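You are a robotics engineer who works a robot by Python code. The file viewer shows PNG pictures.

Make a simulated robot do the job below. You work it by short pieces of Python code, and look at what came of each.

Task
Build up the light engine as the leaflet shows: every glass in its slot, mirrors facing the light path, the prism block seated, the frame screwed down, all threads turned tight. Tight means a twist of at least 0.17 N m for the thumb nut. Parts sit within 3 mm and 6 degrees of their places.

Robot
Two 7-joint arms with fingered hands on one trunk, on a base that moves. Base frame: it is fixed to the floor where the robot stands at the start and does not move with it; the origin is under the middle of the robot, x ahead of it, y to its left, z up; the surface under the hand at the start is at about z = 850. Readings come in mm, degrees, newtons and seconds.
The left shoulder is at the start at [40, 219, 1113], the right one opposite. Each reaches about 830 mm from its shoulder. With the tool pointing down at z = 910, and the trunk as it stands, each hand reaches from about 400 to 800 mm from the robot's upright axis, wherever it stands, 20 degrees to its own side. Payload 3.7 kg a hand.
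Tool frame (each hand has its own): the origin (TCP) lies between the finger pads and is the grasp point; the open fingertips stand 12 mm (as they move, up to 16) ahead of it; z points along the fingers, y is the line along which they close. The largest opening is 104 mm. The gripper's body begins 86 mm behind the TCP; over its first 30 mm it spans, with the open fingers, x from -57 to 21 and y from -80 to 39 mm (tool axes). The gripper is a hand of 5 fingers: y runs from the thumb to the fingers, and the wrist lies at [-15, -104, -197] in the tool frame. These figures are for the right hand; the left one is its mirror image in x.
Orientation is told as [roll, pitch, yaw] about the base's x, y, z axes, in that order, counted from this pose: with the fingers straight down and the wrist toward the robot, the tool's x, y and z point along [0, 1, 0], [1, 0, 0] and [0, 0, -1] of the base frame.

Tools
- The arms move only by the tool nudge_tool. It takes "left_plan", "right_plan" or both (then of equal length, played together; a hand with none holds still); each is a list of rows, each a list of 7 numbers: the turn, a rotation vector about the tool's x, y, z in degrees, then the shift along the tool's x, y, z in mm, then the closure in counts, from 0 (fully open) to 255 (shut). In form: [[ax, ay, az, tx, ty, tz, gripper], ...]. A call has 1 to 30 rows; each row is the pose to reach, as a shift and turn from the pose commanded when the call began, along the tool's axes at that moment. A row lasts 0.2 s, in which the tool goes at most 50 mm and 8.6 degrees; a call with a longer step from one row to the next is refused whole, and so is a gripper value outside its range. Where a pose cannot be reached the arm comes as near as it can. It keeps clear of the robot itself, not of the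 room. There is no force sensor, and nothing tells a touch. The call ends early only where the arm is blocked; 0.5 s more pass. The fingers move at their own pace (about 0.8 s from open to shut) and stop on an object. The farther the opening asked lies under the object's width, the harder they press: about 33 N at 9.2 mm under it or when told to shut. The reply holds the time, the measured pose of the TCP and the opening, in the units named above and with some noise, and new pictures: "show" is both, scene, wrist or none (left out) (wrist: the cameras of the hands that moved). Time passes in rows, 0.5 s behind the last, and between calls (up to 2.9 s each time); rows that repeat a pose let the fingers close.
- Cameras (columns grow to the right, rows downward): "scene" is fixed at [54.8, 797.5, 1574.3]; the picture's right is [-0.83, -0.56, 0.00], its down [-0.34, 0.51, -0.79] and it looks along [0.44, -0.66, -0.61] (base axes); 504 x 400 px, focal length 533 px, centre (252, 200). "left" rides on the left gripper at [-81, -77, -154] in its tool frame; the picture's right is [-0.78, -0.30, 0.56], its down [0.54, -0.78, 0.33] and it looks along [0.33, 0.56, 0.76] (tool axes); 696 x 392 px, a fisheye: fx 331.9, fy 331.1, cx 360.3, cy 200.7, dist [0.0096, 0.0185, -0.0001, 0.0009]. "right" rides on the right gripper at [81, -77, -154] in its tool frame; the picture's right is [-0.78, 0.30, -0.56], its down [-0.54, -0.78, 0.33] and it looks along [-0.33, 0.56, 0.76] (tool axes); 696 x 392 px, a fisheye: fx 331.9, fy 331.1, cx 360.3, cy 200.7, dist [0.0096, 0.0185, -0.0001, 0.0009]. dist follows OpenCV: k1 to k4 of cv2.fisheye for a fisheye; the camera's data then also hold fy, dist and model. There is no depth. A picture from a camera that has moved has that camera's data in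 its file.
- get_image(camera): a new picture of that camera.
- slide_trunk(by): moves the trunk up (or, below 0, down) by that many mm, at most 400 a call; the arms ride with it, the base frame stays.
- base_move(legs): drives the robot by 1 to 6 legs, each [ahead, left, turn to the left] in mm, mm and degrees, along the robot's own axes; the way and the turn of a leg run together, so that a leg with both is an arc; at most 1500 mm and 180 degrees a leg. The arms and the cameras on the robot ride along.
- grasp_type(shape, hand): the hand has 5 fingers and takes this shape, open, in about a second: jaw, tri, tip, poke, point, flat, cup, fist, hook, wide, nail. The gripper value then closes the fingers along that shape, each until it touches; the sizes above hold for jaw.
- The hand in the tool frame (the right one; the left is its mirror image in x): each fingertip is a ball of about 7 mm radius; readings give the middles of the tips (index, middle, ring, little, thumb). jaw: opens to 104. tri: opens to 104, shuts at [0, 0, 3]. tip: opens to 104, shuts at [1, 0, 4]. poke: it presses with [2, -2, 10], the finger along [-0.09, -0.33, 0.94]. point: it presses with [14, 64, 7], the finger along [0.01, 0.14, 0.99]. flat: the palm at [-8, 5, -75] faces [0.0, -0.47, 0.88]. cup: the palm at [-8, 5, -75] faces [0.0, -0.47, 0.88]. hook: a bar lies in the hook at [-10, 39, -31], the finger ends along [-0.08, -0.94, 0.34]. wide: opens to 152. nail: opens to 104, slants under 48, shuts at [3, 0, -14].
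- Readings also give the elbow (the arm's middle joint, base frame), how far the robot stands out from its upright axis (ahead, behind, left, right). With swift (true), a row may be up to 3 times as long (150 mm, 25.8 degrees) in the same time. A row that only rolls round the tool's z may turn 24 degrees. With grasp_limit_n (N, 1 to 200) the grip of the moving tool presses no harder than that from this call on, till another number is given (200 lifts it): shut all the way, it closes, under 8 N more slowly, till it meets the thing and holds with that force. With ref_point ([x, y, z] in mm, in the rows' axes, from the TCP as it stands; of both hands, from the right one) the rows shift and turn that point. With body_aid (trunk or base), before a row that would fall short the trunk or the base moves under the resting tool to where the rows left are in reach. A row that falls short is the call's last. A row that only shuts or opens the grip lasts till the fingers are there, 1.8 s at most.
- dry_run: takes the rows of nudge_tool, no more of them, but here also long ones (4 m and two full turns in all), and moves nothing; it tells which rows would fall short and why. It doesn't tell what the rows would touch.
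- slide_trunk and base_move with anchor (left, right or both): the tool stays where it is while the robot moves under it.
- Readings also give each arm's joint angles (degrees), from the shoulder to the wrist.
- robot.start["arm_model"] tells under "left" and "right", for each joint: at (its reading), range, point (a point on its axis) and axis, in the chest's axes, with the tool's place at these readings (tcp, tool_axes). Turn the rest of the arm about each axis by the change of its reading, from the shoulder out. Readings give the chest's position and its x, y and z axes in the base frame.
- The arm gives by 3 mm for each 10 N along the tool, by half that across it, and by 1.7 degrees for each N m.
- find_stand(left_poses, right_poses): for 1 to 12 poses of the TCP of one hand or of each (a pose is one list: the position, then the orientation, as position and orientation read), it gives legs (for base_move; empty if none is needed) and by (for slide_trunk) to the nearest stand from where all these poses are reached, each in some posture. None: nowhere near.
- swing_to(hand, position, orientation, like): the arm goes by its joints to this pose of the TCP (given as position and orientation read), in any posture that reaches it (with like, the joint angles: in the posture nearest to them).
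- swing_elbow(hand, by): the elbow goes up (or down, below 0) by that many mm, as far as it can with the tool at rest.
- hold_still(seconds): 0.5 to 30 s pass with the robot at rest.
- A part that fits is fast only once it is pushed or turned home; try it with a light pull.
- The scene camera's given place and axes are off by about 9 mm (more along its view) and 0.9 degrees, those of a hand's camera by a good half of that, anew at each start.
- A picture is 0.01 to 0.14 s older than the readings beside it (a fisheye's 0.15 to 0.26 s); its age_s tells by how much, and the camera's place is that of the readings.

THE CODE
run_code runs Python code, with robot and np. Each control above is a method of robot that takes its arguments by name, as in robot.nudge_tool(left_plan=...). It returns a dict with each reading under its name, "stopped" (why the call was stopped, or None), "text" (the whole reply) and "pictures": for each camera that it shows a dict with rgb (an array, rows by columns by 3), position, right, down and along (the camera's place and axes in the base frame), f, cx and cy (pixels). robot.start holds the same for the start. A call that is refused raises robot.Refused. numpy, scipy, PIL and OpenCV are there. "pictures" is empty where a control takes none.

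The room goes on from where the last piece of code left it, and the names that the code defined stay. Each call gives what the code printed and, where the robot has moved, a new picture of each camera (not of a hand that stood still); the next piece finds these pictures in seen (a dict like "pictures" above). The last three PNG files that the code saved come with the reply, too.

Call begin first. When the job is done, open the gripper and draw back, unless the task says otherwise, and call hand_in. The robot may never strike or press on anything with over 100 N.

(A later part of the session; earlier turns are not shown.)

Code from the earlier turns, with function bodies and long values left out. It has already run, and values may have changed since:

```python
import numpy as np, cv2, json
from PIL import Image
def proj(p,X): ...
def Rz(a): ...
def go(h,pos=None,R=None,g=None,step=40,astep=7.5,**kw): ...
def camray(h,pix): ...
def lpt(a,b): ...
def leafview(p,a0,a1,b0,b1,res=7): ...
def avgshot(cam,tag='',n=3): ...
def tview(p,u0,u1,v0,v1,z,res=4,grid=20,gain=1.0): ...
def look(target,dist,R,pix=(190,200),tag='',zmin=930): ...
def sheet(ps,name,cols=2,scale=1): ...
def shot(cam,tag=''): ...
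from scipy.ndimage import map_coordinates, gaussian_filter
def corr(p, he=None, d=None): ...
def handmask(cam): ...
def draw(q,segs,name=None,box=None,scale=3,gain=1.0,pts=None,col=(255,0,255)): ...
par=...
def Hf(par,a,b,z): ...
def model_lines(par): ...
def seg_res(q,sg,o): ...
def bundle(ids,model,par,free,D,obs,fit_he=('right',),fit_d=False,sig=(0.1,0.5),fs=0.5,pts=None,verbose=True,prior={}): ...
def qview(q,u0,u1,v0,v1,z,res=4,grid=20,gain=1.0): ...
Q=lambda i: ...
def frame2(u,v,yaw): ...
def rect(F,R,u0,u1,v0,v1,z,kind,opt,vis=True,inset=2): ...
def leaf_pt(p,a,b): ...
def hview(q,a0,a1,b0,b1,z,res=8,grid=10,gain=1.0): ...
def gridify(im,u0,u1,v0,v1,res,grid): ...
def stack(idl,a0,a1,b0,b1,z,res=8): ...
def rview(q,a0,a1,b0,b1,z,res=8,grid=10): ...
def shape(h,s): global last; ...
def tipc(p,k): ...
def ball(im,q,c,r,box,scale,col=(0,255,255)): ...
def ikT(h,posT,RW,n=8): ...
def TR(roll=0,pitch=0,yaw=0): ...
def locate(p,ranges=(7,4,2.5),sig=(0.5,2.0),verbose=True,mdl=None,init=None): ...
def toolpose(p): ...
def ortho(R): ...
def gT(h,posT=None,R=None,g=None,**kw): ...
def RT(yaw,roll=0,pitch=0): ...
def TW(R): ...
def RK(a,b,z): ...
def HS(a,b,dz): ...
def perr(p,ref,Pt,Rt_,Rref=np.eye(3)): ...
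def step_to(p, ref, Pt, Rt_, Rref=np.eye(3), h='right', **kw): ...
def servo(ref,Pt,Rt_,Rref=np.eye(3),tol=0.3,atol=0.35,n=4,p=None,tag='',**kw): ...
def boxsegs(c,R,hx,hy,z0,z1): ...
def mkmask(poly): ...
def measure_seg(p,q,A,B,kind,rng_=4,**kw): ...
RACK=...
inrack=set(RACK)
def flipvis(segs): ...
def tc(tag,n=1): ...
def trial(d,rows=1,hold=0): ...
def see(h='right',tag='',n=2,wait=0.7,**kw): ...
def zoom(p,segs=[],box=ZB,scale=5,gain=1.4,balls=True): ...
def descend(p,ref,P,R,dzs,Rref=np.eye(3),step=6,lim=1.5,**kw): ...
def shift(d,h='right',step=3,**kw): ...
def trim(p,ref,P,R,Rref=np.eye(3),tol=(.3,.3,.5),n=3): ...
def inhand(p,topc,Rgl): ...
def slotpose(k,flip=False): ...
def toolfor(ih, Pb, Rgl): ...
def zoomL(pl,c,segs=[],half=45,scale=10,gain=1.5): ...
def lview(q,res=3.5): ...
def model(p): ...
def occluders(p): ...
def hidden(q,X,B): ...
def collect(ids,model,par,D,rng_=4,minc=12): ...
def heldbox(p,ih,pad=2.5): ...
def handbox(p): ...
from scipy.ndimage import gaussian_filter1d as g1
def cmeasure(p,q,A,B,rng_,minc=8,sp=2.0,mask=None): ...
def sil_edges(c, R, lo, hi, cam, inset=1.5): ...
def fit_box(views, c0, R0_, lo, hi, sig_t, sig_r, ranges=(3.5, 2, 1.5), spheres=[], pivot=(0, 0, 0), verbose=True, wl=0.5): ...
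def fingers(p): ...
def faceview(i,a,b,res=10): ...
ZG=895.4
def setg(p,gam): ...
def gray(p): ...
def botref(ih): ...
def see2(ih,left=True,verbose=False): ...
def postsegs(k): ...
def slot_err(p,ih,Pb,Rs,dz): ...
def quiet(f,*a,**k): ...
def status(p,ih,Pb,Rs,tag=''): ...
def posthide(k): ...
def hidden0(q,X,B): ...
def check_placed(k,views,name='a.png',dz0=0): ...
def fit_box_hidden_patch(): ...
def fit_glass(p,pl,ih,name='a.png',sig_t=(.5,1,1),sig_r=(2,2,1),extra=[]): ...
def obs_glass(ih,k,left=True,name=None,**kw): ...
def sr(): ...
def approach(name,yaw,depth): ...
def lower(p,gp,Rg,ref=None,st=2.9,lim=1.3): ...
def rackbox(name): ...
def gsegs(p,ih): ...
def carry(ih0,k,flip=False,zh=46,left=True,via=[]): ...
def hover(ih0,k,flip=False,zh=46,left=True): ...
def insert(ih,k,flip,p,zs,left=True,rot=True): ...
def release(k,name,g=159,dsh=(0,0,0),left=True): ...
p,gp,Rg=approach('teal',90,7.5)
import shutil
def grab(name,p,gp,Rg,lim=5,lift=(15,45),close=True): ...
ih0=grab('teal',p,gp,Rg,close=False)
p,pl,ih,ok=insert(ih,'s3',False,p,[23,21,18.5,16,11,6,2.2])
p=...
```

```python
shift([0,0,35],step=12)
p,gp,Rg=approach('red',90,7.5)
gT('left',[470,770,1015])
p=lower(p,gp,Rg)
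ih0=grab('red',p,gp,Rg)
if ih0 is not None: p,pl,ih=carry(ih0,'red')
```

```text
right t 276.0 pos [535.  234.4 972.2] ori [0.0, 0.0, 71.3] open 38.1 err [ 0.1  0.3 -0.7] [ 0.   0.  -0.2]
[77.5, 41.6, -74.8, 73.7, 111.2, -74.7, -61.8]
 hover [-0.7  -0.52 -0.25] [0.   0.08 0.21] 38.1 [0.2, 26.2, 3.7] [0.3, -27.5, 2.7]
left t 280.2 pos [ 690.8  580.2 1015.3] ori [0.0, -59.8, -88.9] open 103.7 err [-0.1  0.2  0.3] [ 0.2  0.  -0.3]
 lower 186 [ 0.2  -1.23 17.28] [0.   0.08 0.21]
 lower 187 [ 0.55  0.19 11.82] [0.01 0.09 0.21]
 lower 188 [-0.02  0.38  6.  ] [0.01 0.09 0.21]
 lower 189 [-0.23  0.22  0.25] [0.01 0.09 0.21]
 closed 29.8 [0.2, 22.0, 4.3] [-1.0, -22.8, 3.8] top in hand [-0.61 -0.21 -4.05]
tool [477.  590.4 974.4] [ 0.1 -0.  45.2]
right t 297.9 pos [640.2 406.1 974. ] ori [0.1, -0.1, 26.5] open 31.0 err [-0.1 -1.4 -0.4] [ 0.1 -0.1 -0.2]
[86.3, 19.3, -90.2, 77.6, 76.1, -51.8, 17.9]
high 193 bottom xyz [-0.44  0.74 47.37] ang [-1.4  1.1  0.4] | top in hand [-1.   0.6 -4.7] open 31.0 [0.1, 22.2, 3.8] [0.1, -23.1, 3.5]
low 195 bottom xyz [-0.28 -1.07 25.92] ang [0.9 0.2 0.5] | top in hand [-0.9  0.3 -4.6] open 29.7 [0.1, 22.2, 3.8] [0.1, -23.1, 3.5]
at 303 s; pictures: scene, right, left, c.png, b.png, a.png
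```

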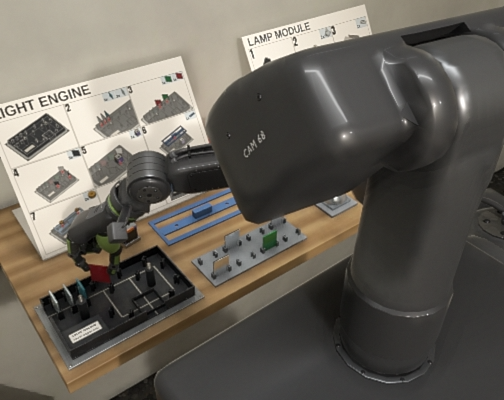

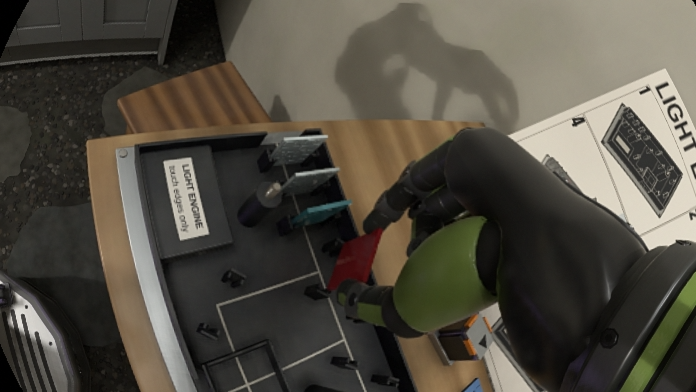

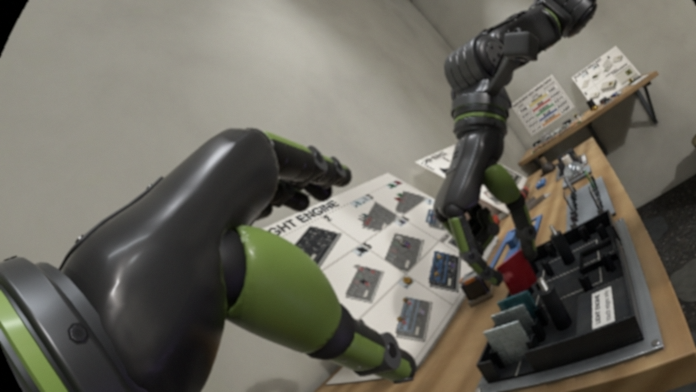

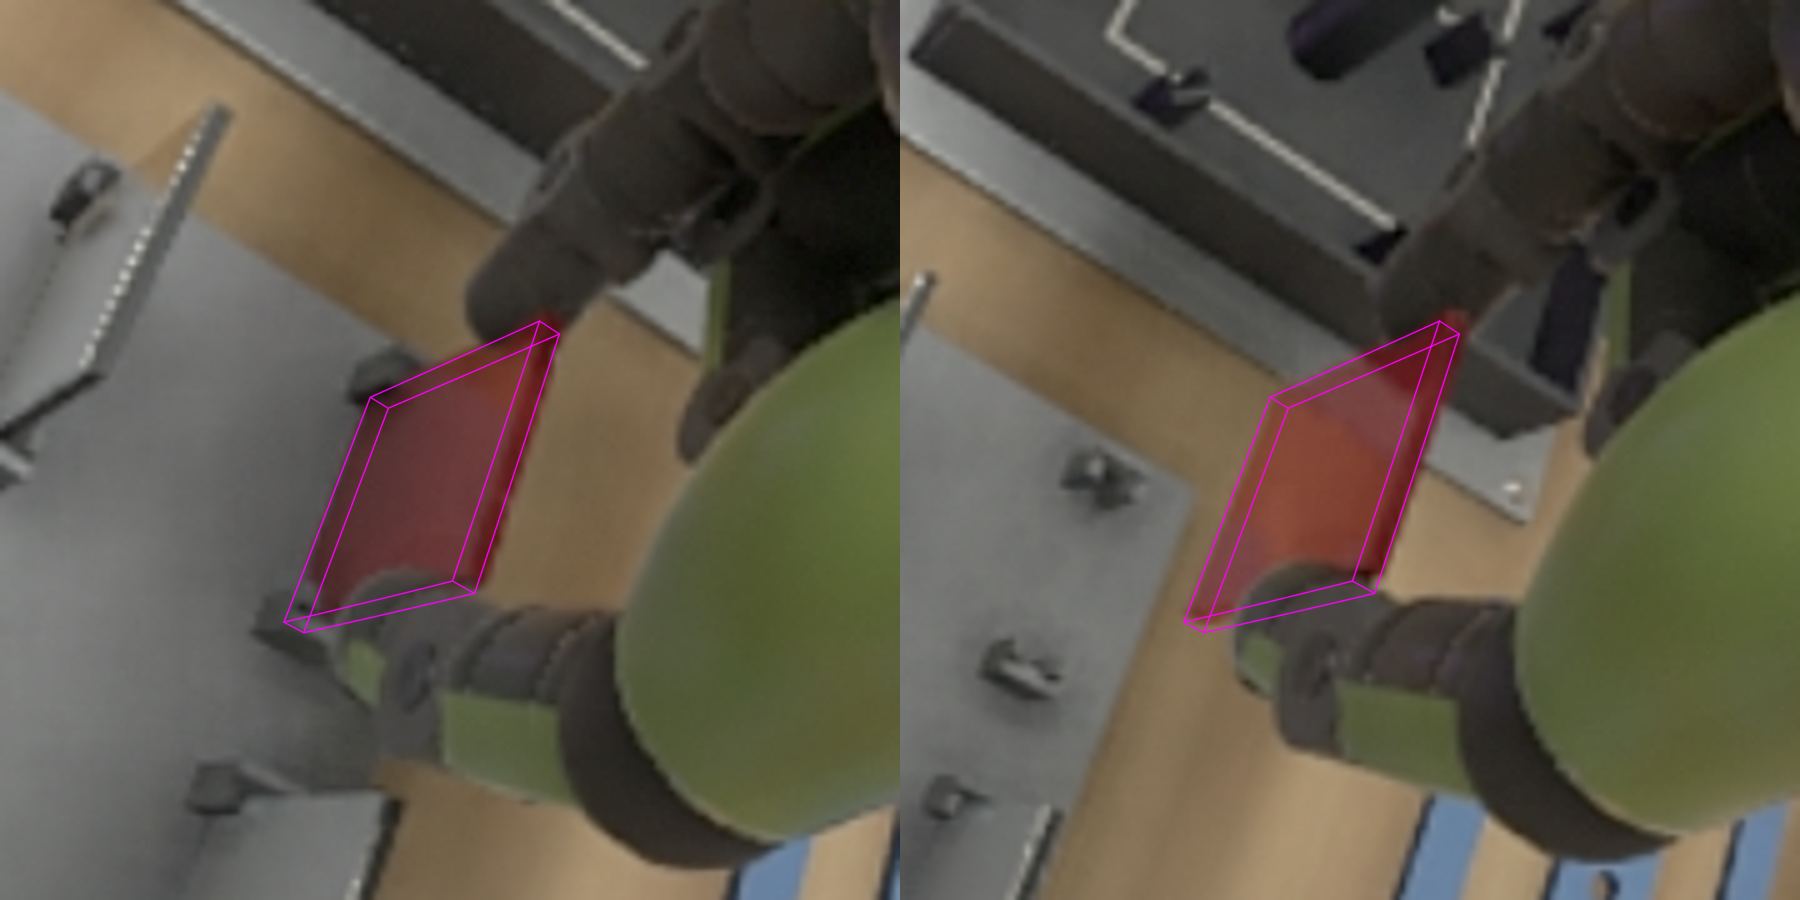

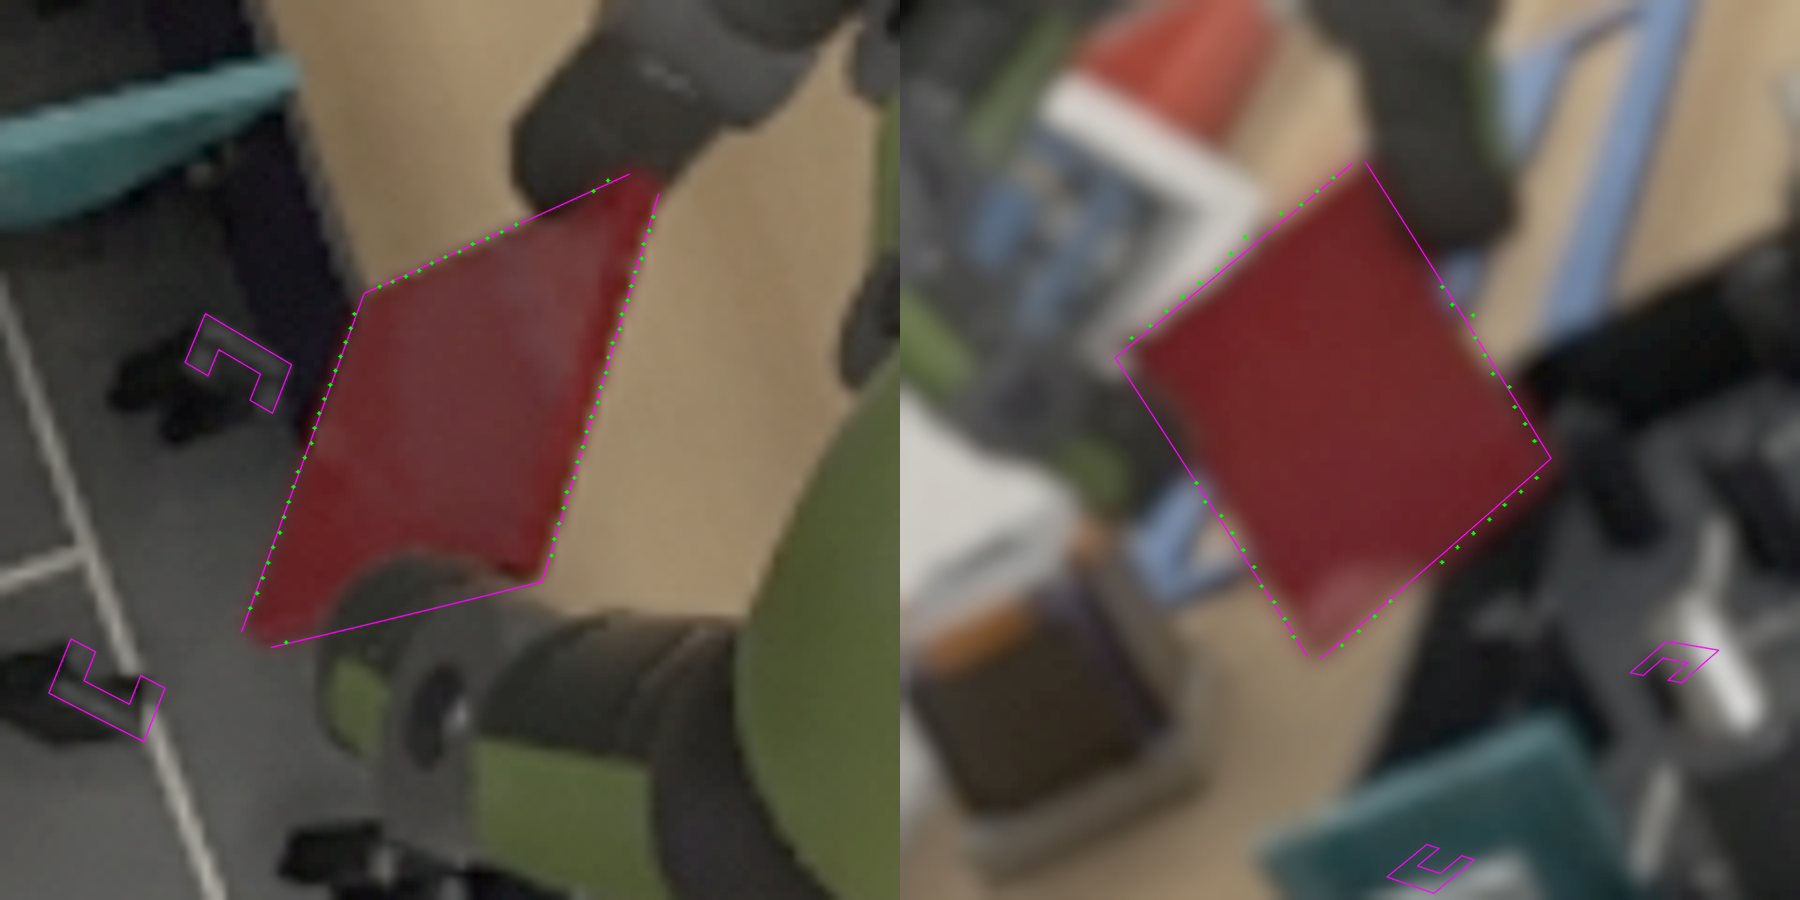

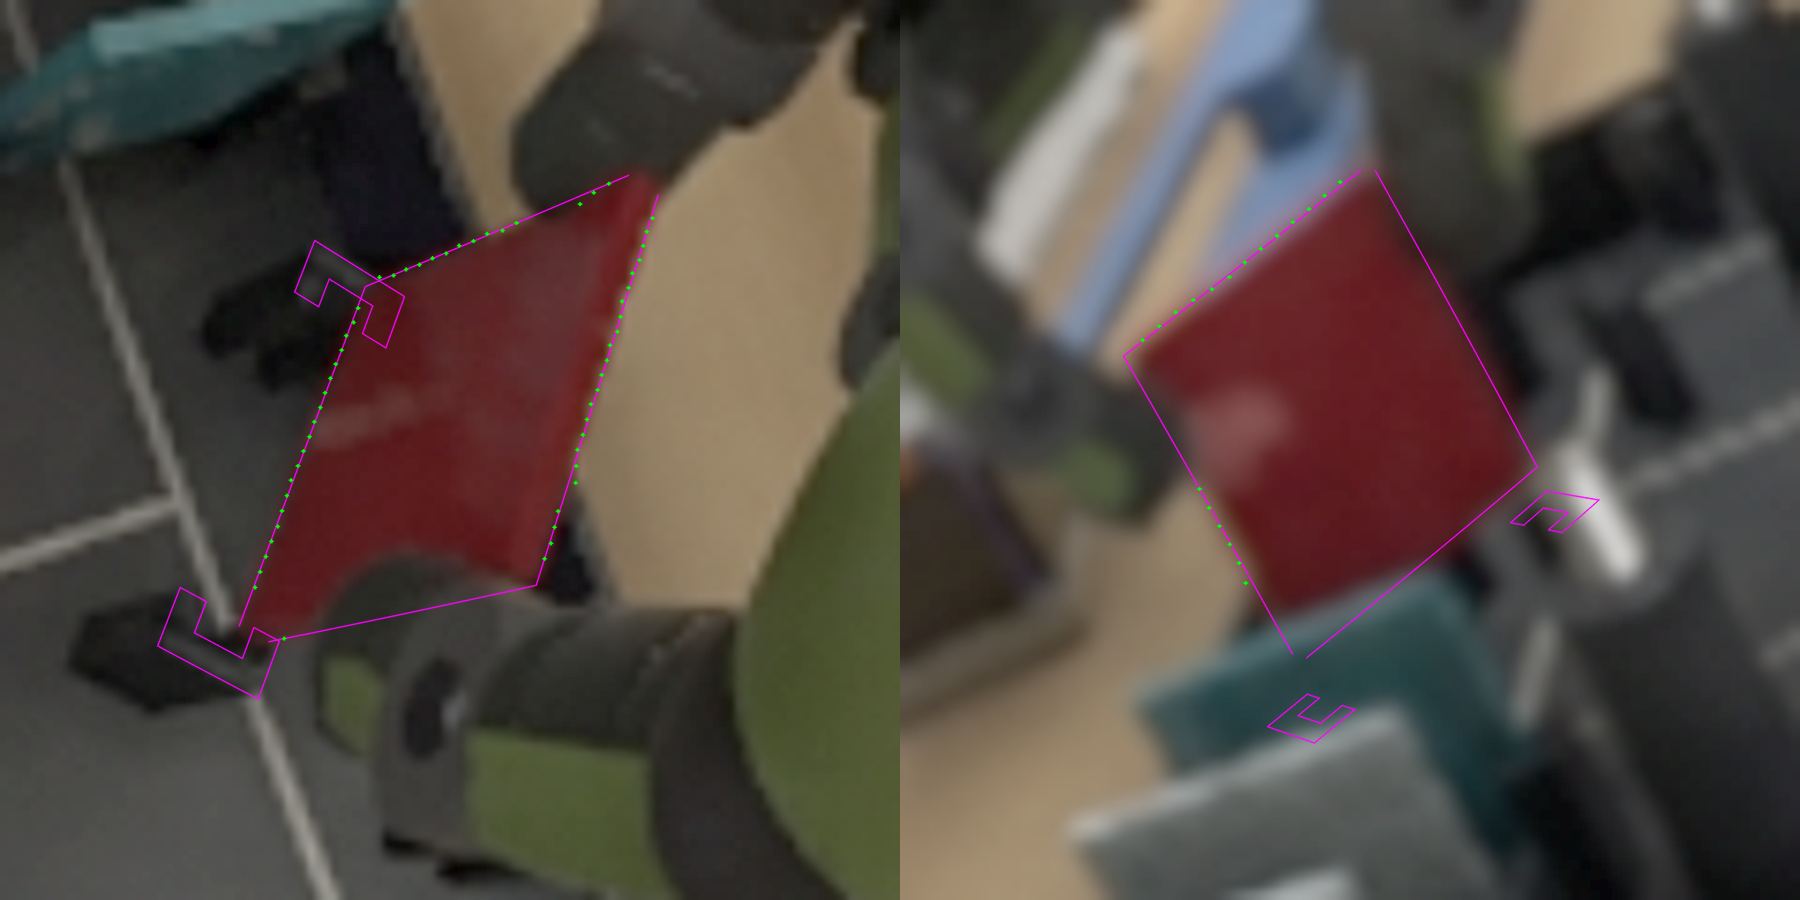

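```python
p,pl,ih,ok=insert(ih,'red',False,p,[23,21,18.5,16,11,6,2.2])
if ok: p=release('red','red',160)
```

```text
z23 197 bottom xyz [ 0.37  0.89 23.1 ] ang [1.  0.3 0.5] | top in hand [-1.   0.3 -4.5] open 29.7 [0.1, 22.2, 3.8] [0.1, -23.1, 3.5]
z21 199 bottom xyz [-0.17  0.34 21.98] ang [1.2 0.3 0.6] | top in hand [-0.9  0.2 -4.6] open 29.7 [0.1, 22.2, 3.8] [0.1, -23.1, 3.5]
z18.5 201 bottom xyz [-0.35 -0.71 17.58] ang [1.1 0.6 0.6] | top in hand [-0.9  0.2 -4.8] open 29.7 [0.1, 22.2, 3.8] [0.1, -23.1, 3.5]
z16 203 bottom xyz [-0.87 -0.33 16.38] ang [1.1 3.  0. ] | top in hand [-1.4  0.4 -5. ] open 28.7 [-1.3, 23.2, 4.0] [0.2, -21.9, 3.0]
z11 205 bottom xyz [-0.56 -0.17 11.21] ang [0.  3.5 0.7] | top in hand [-1.4  0.4 -4.9] open 31.1 [0.3, 22.8, 4.6] [0.3, -23.5, 2.9]
z6 207 bottom xyz [-0.88 -0.93  6.39] ang [-0.1  4.   0.8] | top in hand [-1.5  0.6 -5. ] open 31.0 [0.3, 22.8, 4.6] [0.3, -23.5, 2.9]
z2.2 209 bottom xyz [-2.07 -1.06  1.45] ang [-0.5  6.   0.6] | top in hand [-1.7  0.4 -4.9] open 31.3 [0.3, 22.8, 4.6] [0.2, -22.9, 2.5]
HALT
at 315 s; pictures: scene, right, a.png
```

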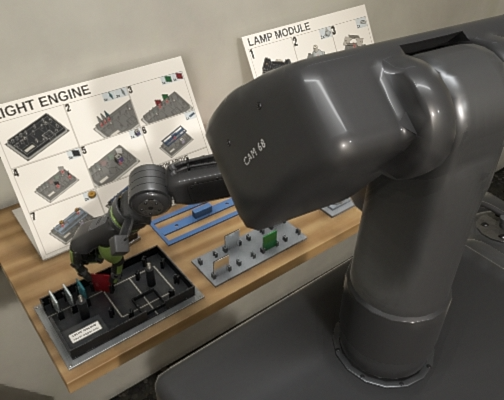

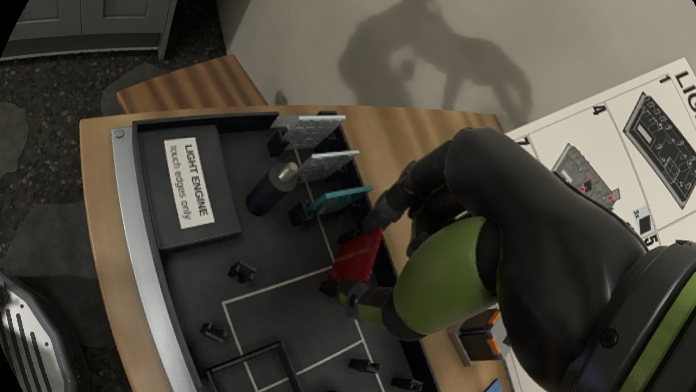

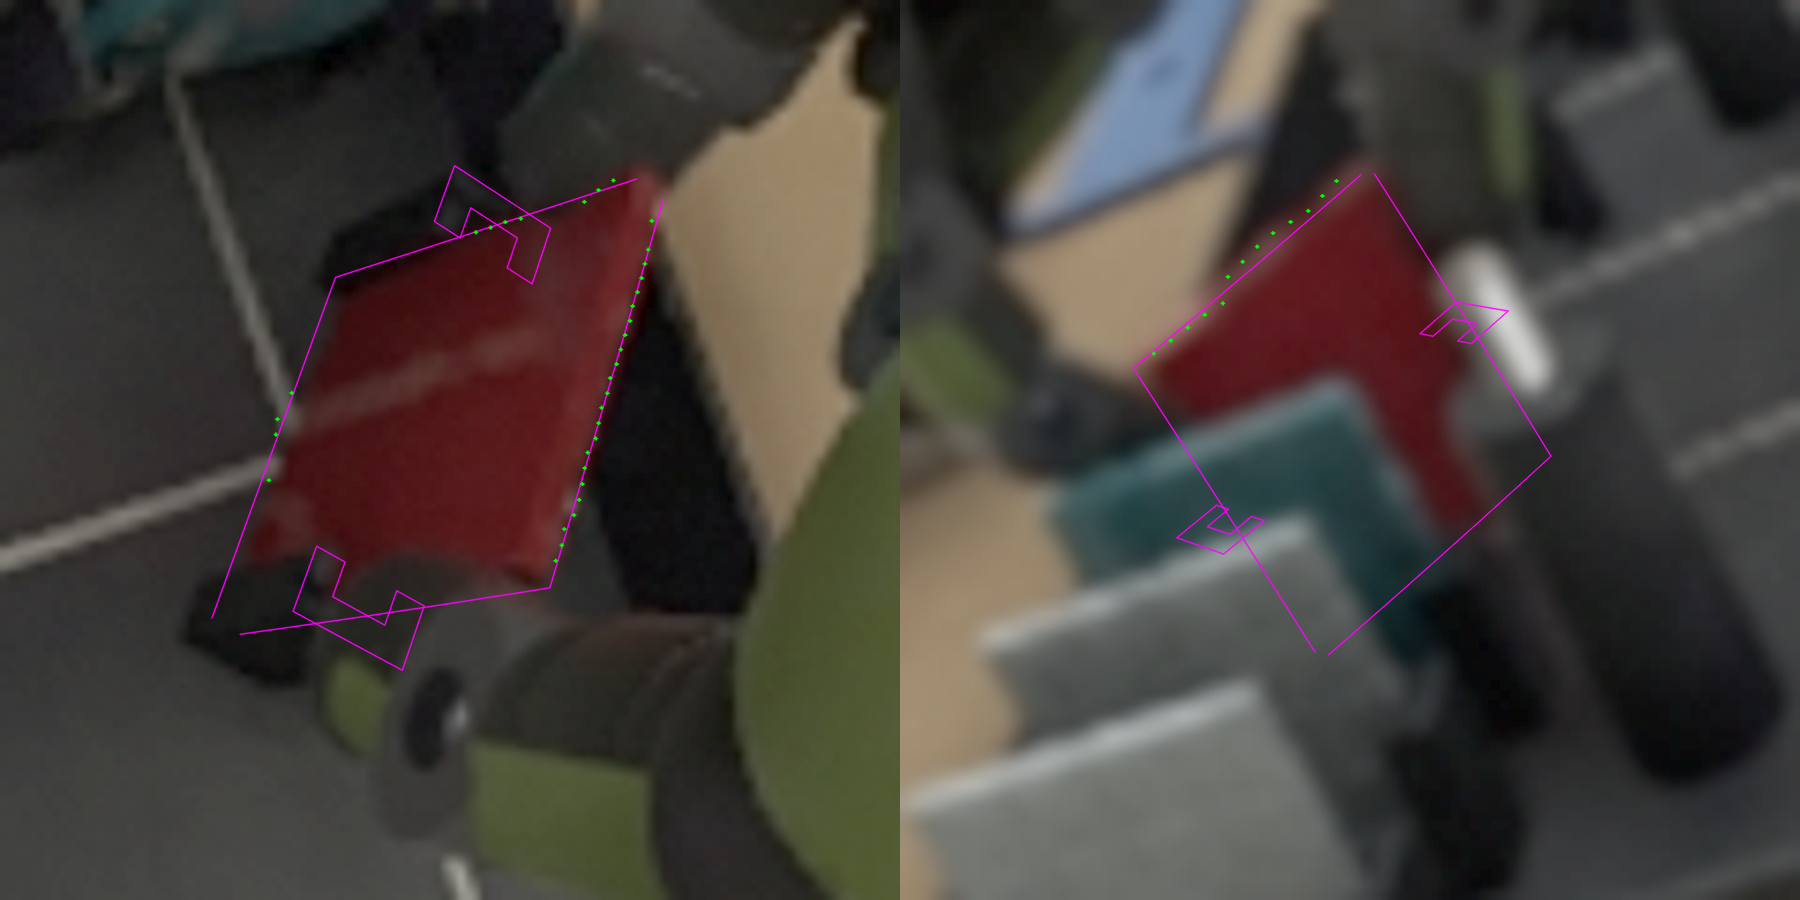

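```python
CW=None
def cmeasure(p,q,A,B,rng_,minc=8,sp=2.0,mask=None):
    A=np.array(A,float);B=np.array(B,float); e=proj(q,np.array([A,B])); n=int(np.linalg.norm(e[1]-e[0])/sp)
    if n<1: return None
    s=(np.arange(n)+.5)/n; X=A+(B-A)*s[:,None]; uv=proj(q,X); t=proj(q,X+(B-A)*1e-3)-uv; t/=np.linalg.norm(t,axis=1,keepdims=True); nn=np.c_[-t[:,1],t[:,0]]
    o=np.arange(-rng_-2,rng_+2.01,0.1); Gm=gray(p); resp=0
    ch=[Gm[...,c] for c in range(3)] if CW is None else [Gm@np.array(CW,np.float32)]
    for Gc in ch:
        prof=0
        for k in(-1,0,1):
            pts=uv[:,None,:]+o[None,:,None]*nn[:,None,:]+k*t[:,None,:]
            prof=prof+map_coordinates(Gc,[pts[...,1],pts[...,0]],order=1,mode='nearest')/3
        resp=resp+(g1(prof,5,axis=1,order=1)*20)**2
    resp=np.sqrt(resp/len(ch)); inner=np.abs(o)<=rng_; ri=resp[:,inner]; oi=o[inner]; k=ri.argmax(1); c=ri.max(1)
    ok=(c>minc)&(k>0)&(k<len(oi)-1)
    if not ok.any(): return None
    return s[ok],(uv+oi[k][:,None]*nn)[ok],nn[ok],c[ok]
CW=(1,-1.1,0)
p=release('red','red',160); shutil.copy('a.png','d.png')
```

```text
open 39.6 [0.1, 26.0, 3.7] [0.6, -27.0, 3.4]
box d rot [ 0.2   0.81 -0.04] t [-0.64 -0.42 -0.04] sd [0.68 0.22 0.37 0.23 0.26 0.54] n 65 med 0.1
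red top [-0.36 -0.49 39.76] bottom [-0.9  -0.36  1.76]
at 321 s; pictures: scene, right, a.png, d.png
```

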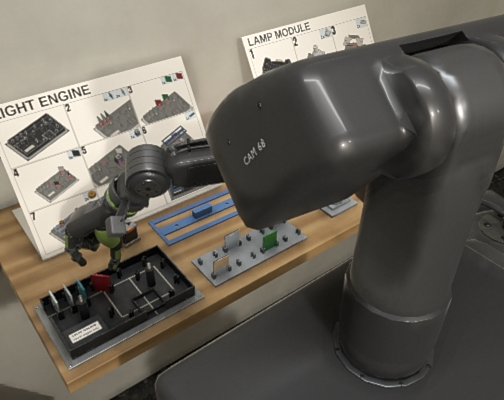

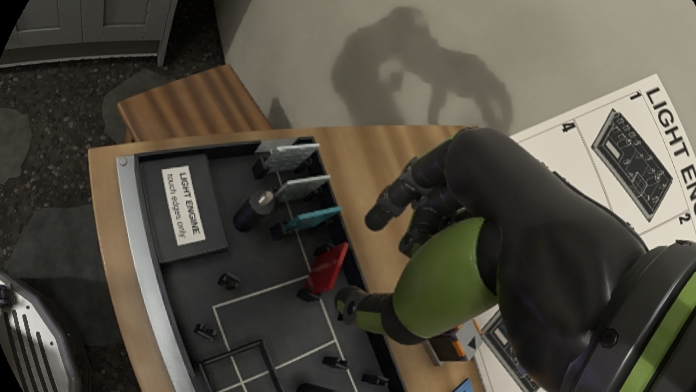

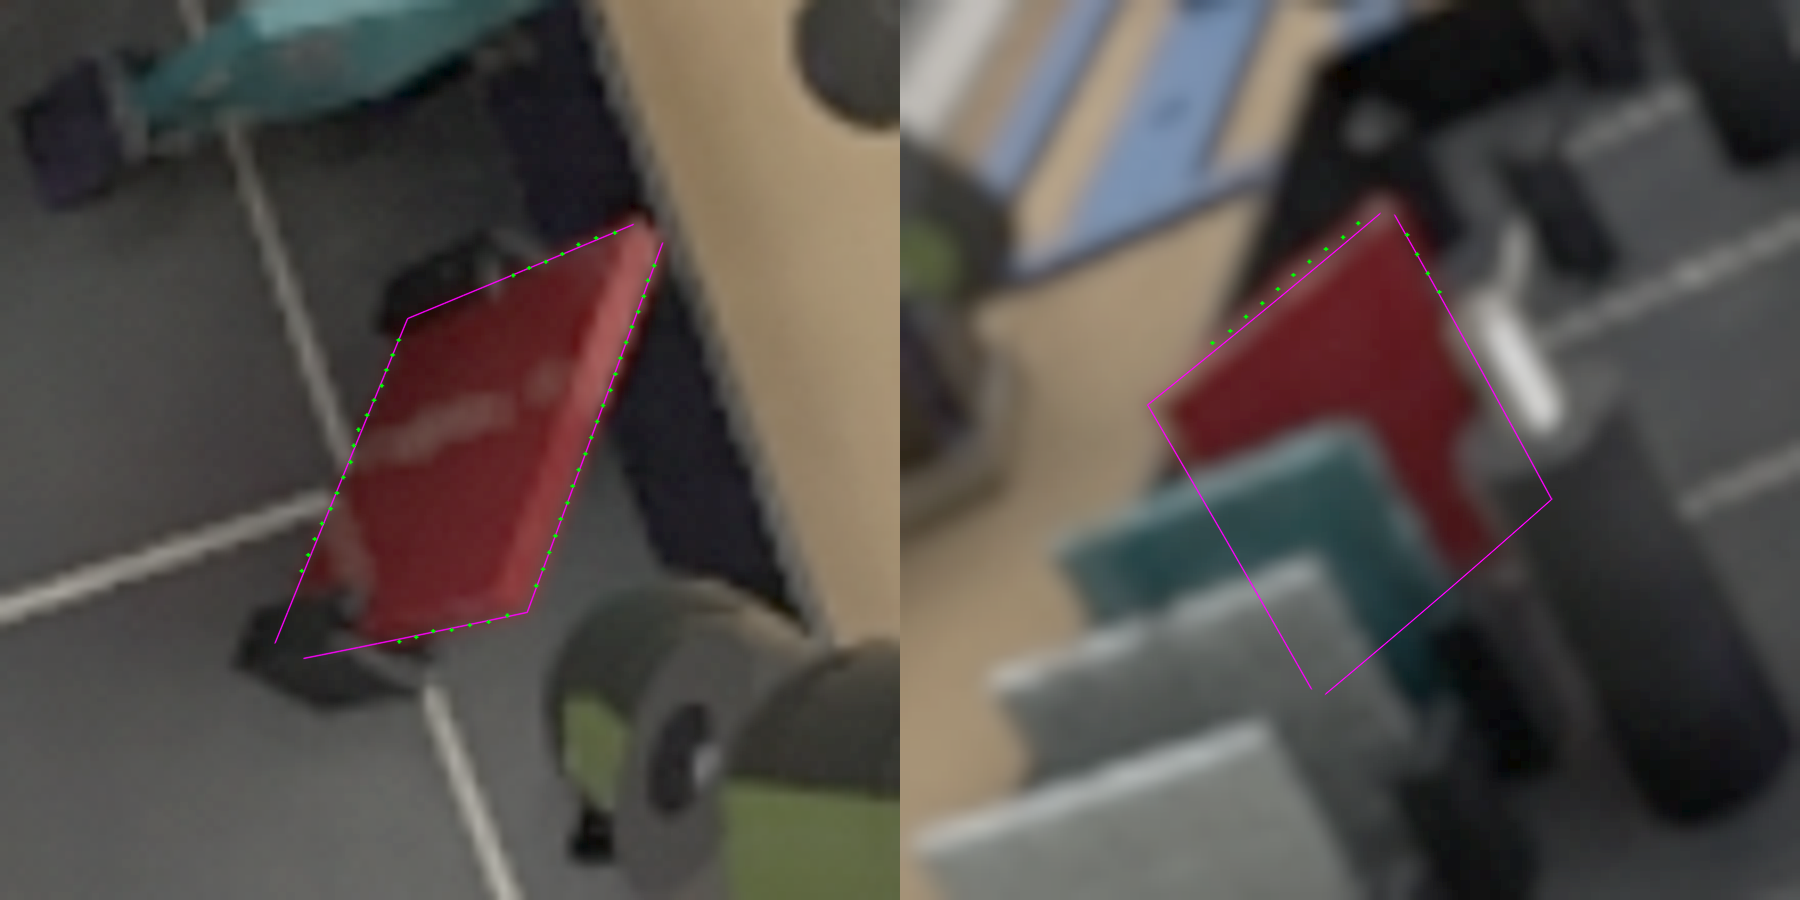

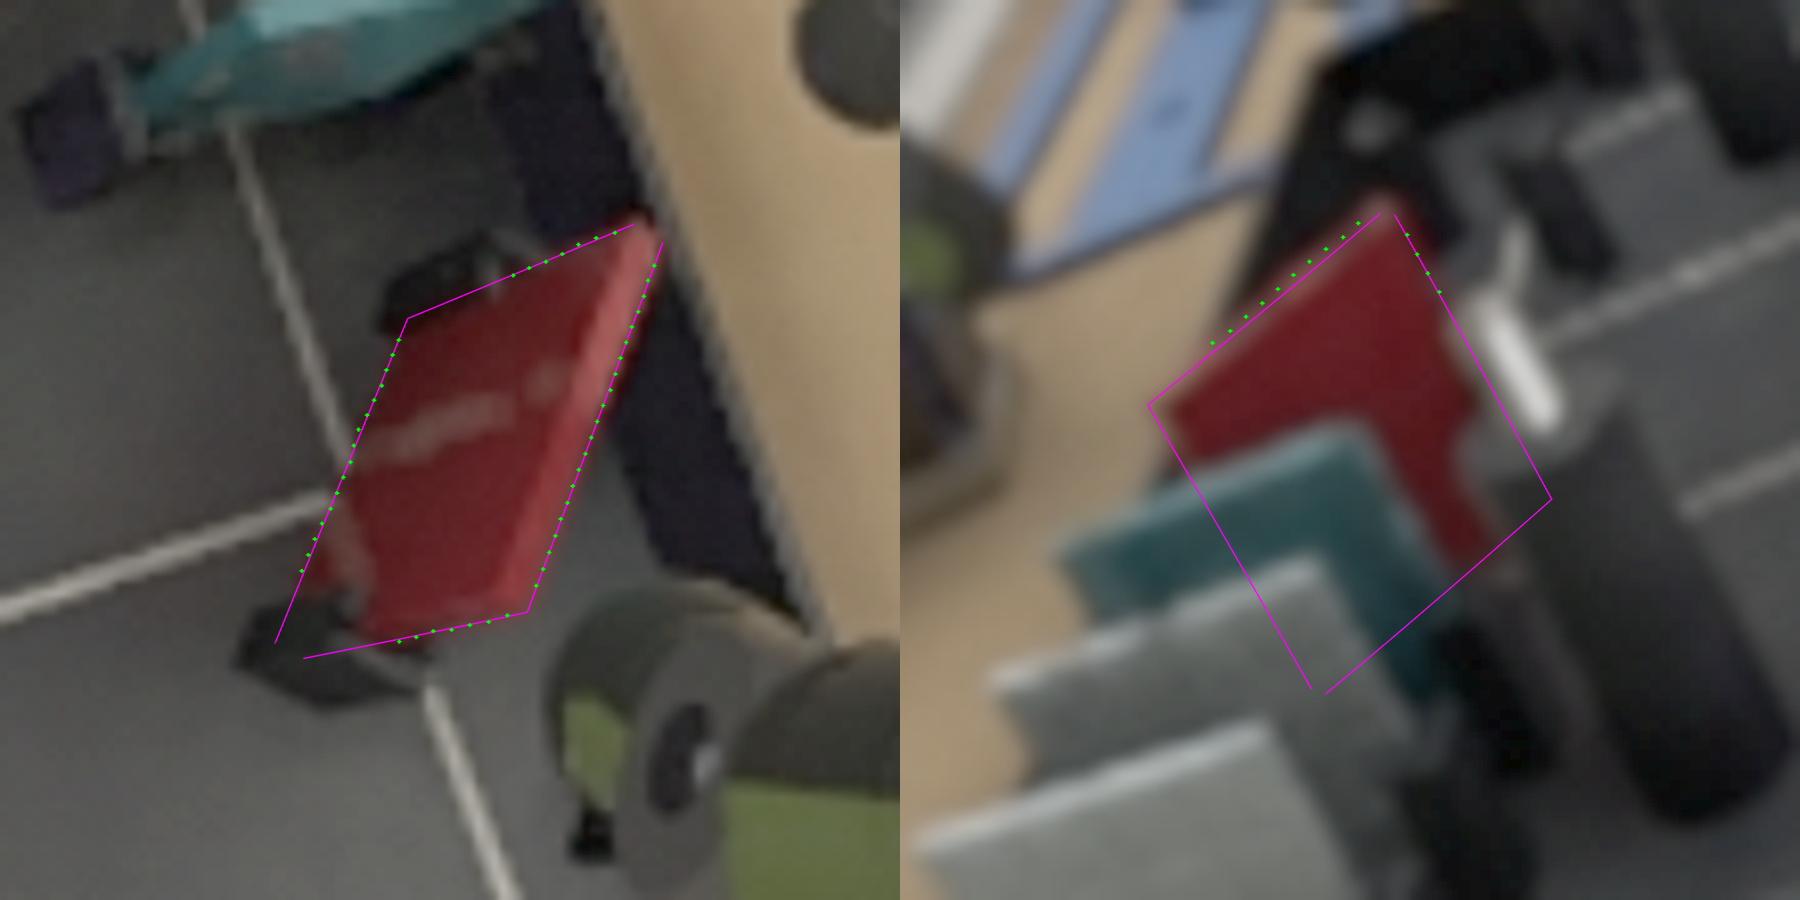

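```python
shift([0,0,35],step=12); CW=None
p,gp,Rg=approach('green',90,7.5)
p=lower(p,gp,Rg)
ih0=grab('green',p,gp,Rg)
if ih0 is not None: p,pl,ih=carry(ih0,'green')
```

```text
right t 325.3 pos [454.6 139.5 974.5] ori [-0.3, 0.1, 71.2] open 39.6 err [0.2 0.7 1.6] [-0.2 -0.3 -0.3]
[76.3, 58.8, -75.4, 80.2, 117.3, -78.4, -72.0]
 hover [ 0.79  0.55 -0.61] [0.18 0.33 0.19] 39.6 [0.1, 26.0, 3.7] [0.6, -27.0, 3.4]
 lower 215 [ 0.48 -0.93 16.88] [0.18 0.33 0.18]
 lower 216 [-0.23  0.36 10.68] [0.19 0.33 0.19]
 lower 217 [-0.61  0.07  4.7 ] [0.19 0.34 0.19]
 lower 218 [ 1.21 -0.78  0.06] [0.18 0.33 0.2 ]
 lower 219 [ 0.4   0.14 -0.16] [0.19 0.35 0.2 ]
 closed 29.8 [0.6, 22.1, 3.5] [0.0, -22.8, 2.8] top in hand [-0.35  0.03 -4.3 ]
tool [477.1 538.1 974.2] [ 0.3 -0.2 45.2]
right t 348.4 pos [624.2 359.1 973.6] ori [0.5, 0.0, 26.5] open 28.6 err [ 0.5  1.2 -0.6] [ 0.1  0.3 -0.2]
[87.0, 27.0, -90.9, 81.5, 80.0, -50.8, 13.4]
high 223 bottom xyz [ 0.9  -1.44 46.95] ang [-2.2 -0.   0.1] | top in hand [-0.4  0.6 -4.9] open 30.3 [0.6, 22.1, 3.5] [-1.2, -22.4, 2.6]
low 225 bottom xyz [-0.14 -0.36 26.54] ang [0.7 0.  0. ] | top in hand [-0.4  0.5 -4.8] open 29.8 [0.6, 22.1, 3.5] [0.6, -22.9, 3.0]
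at 354 s; pictures: scene, right, c.png, b.png, a.png
```

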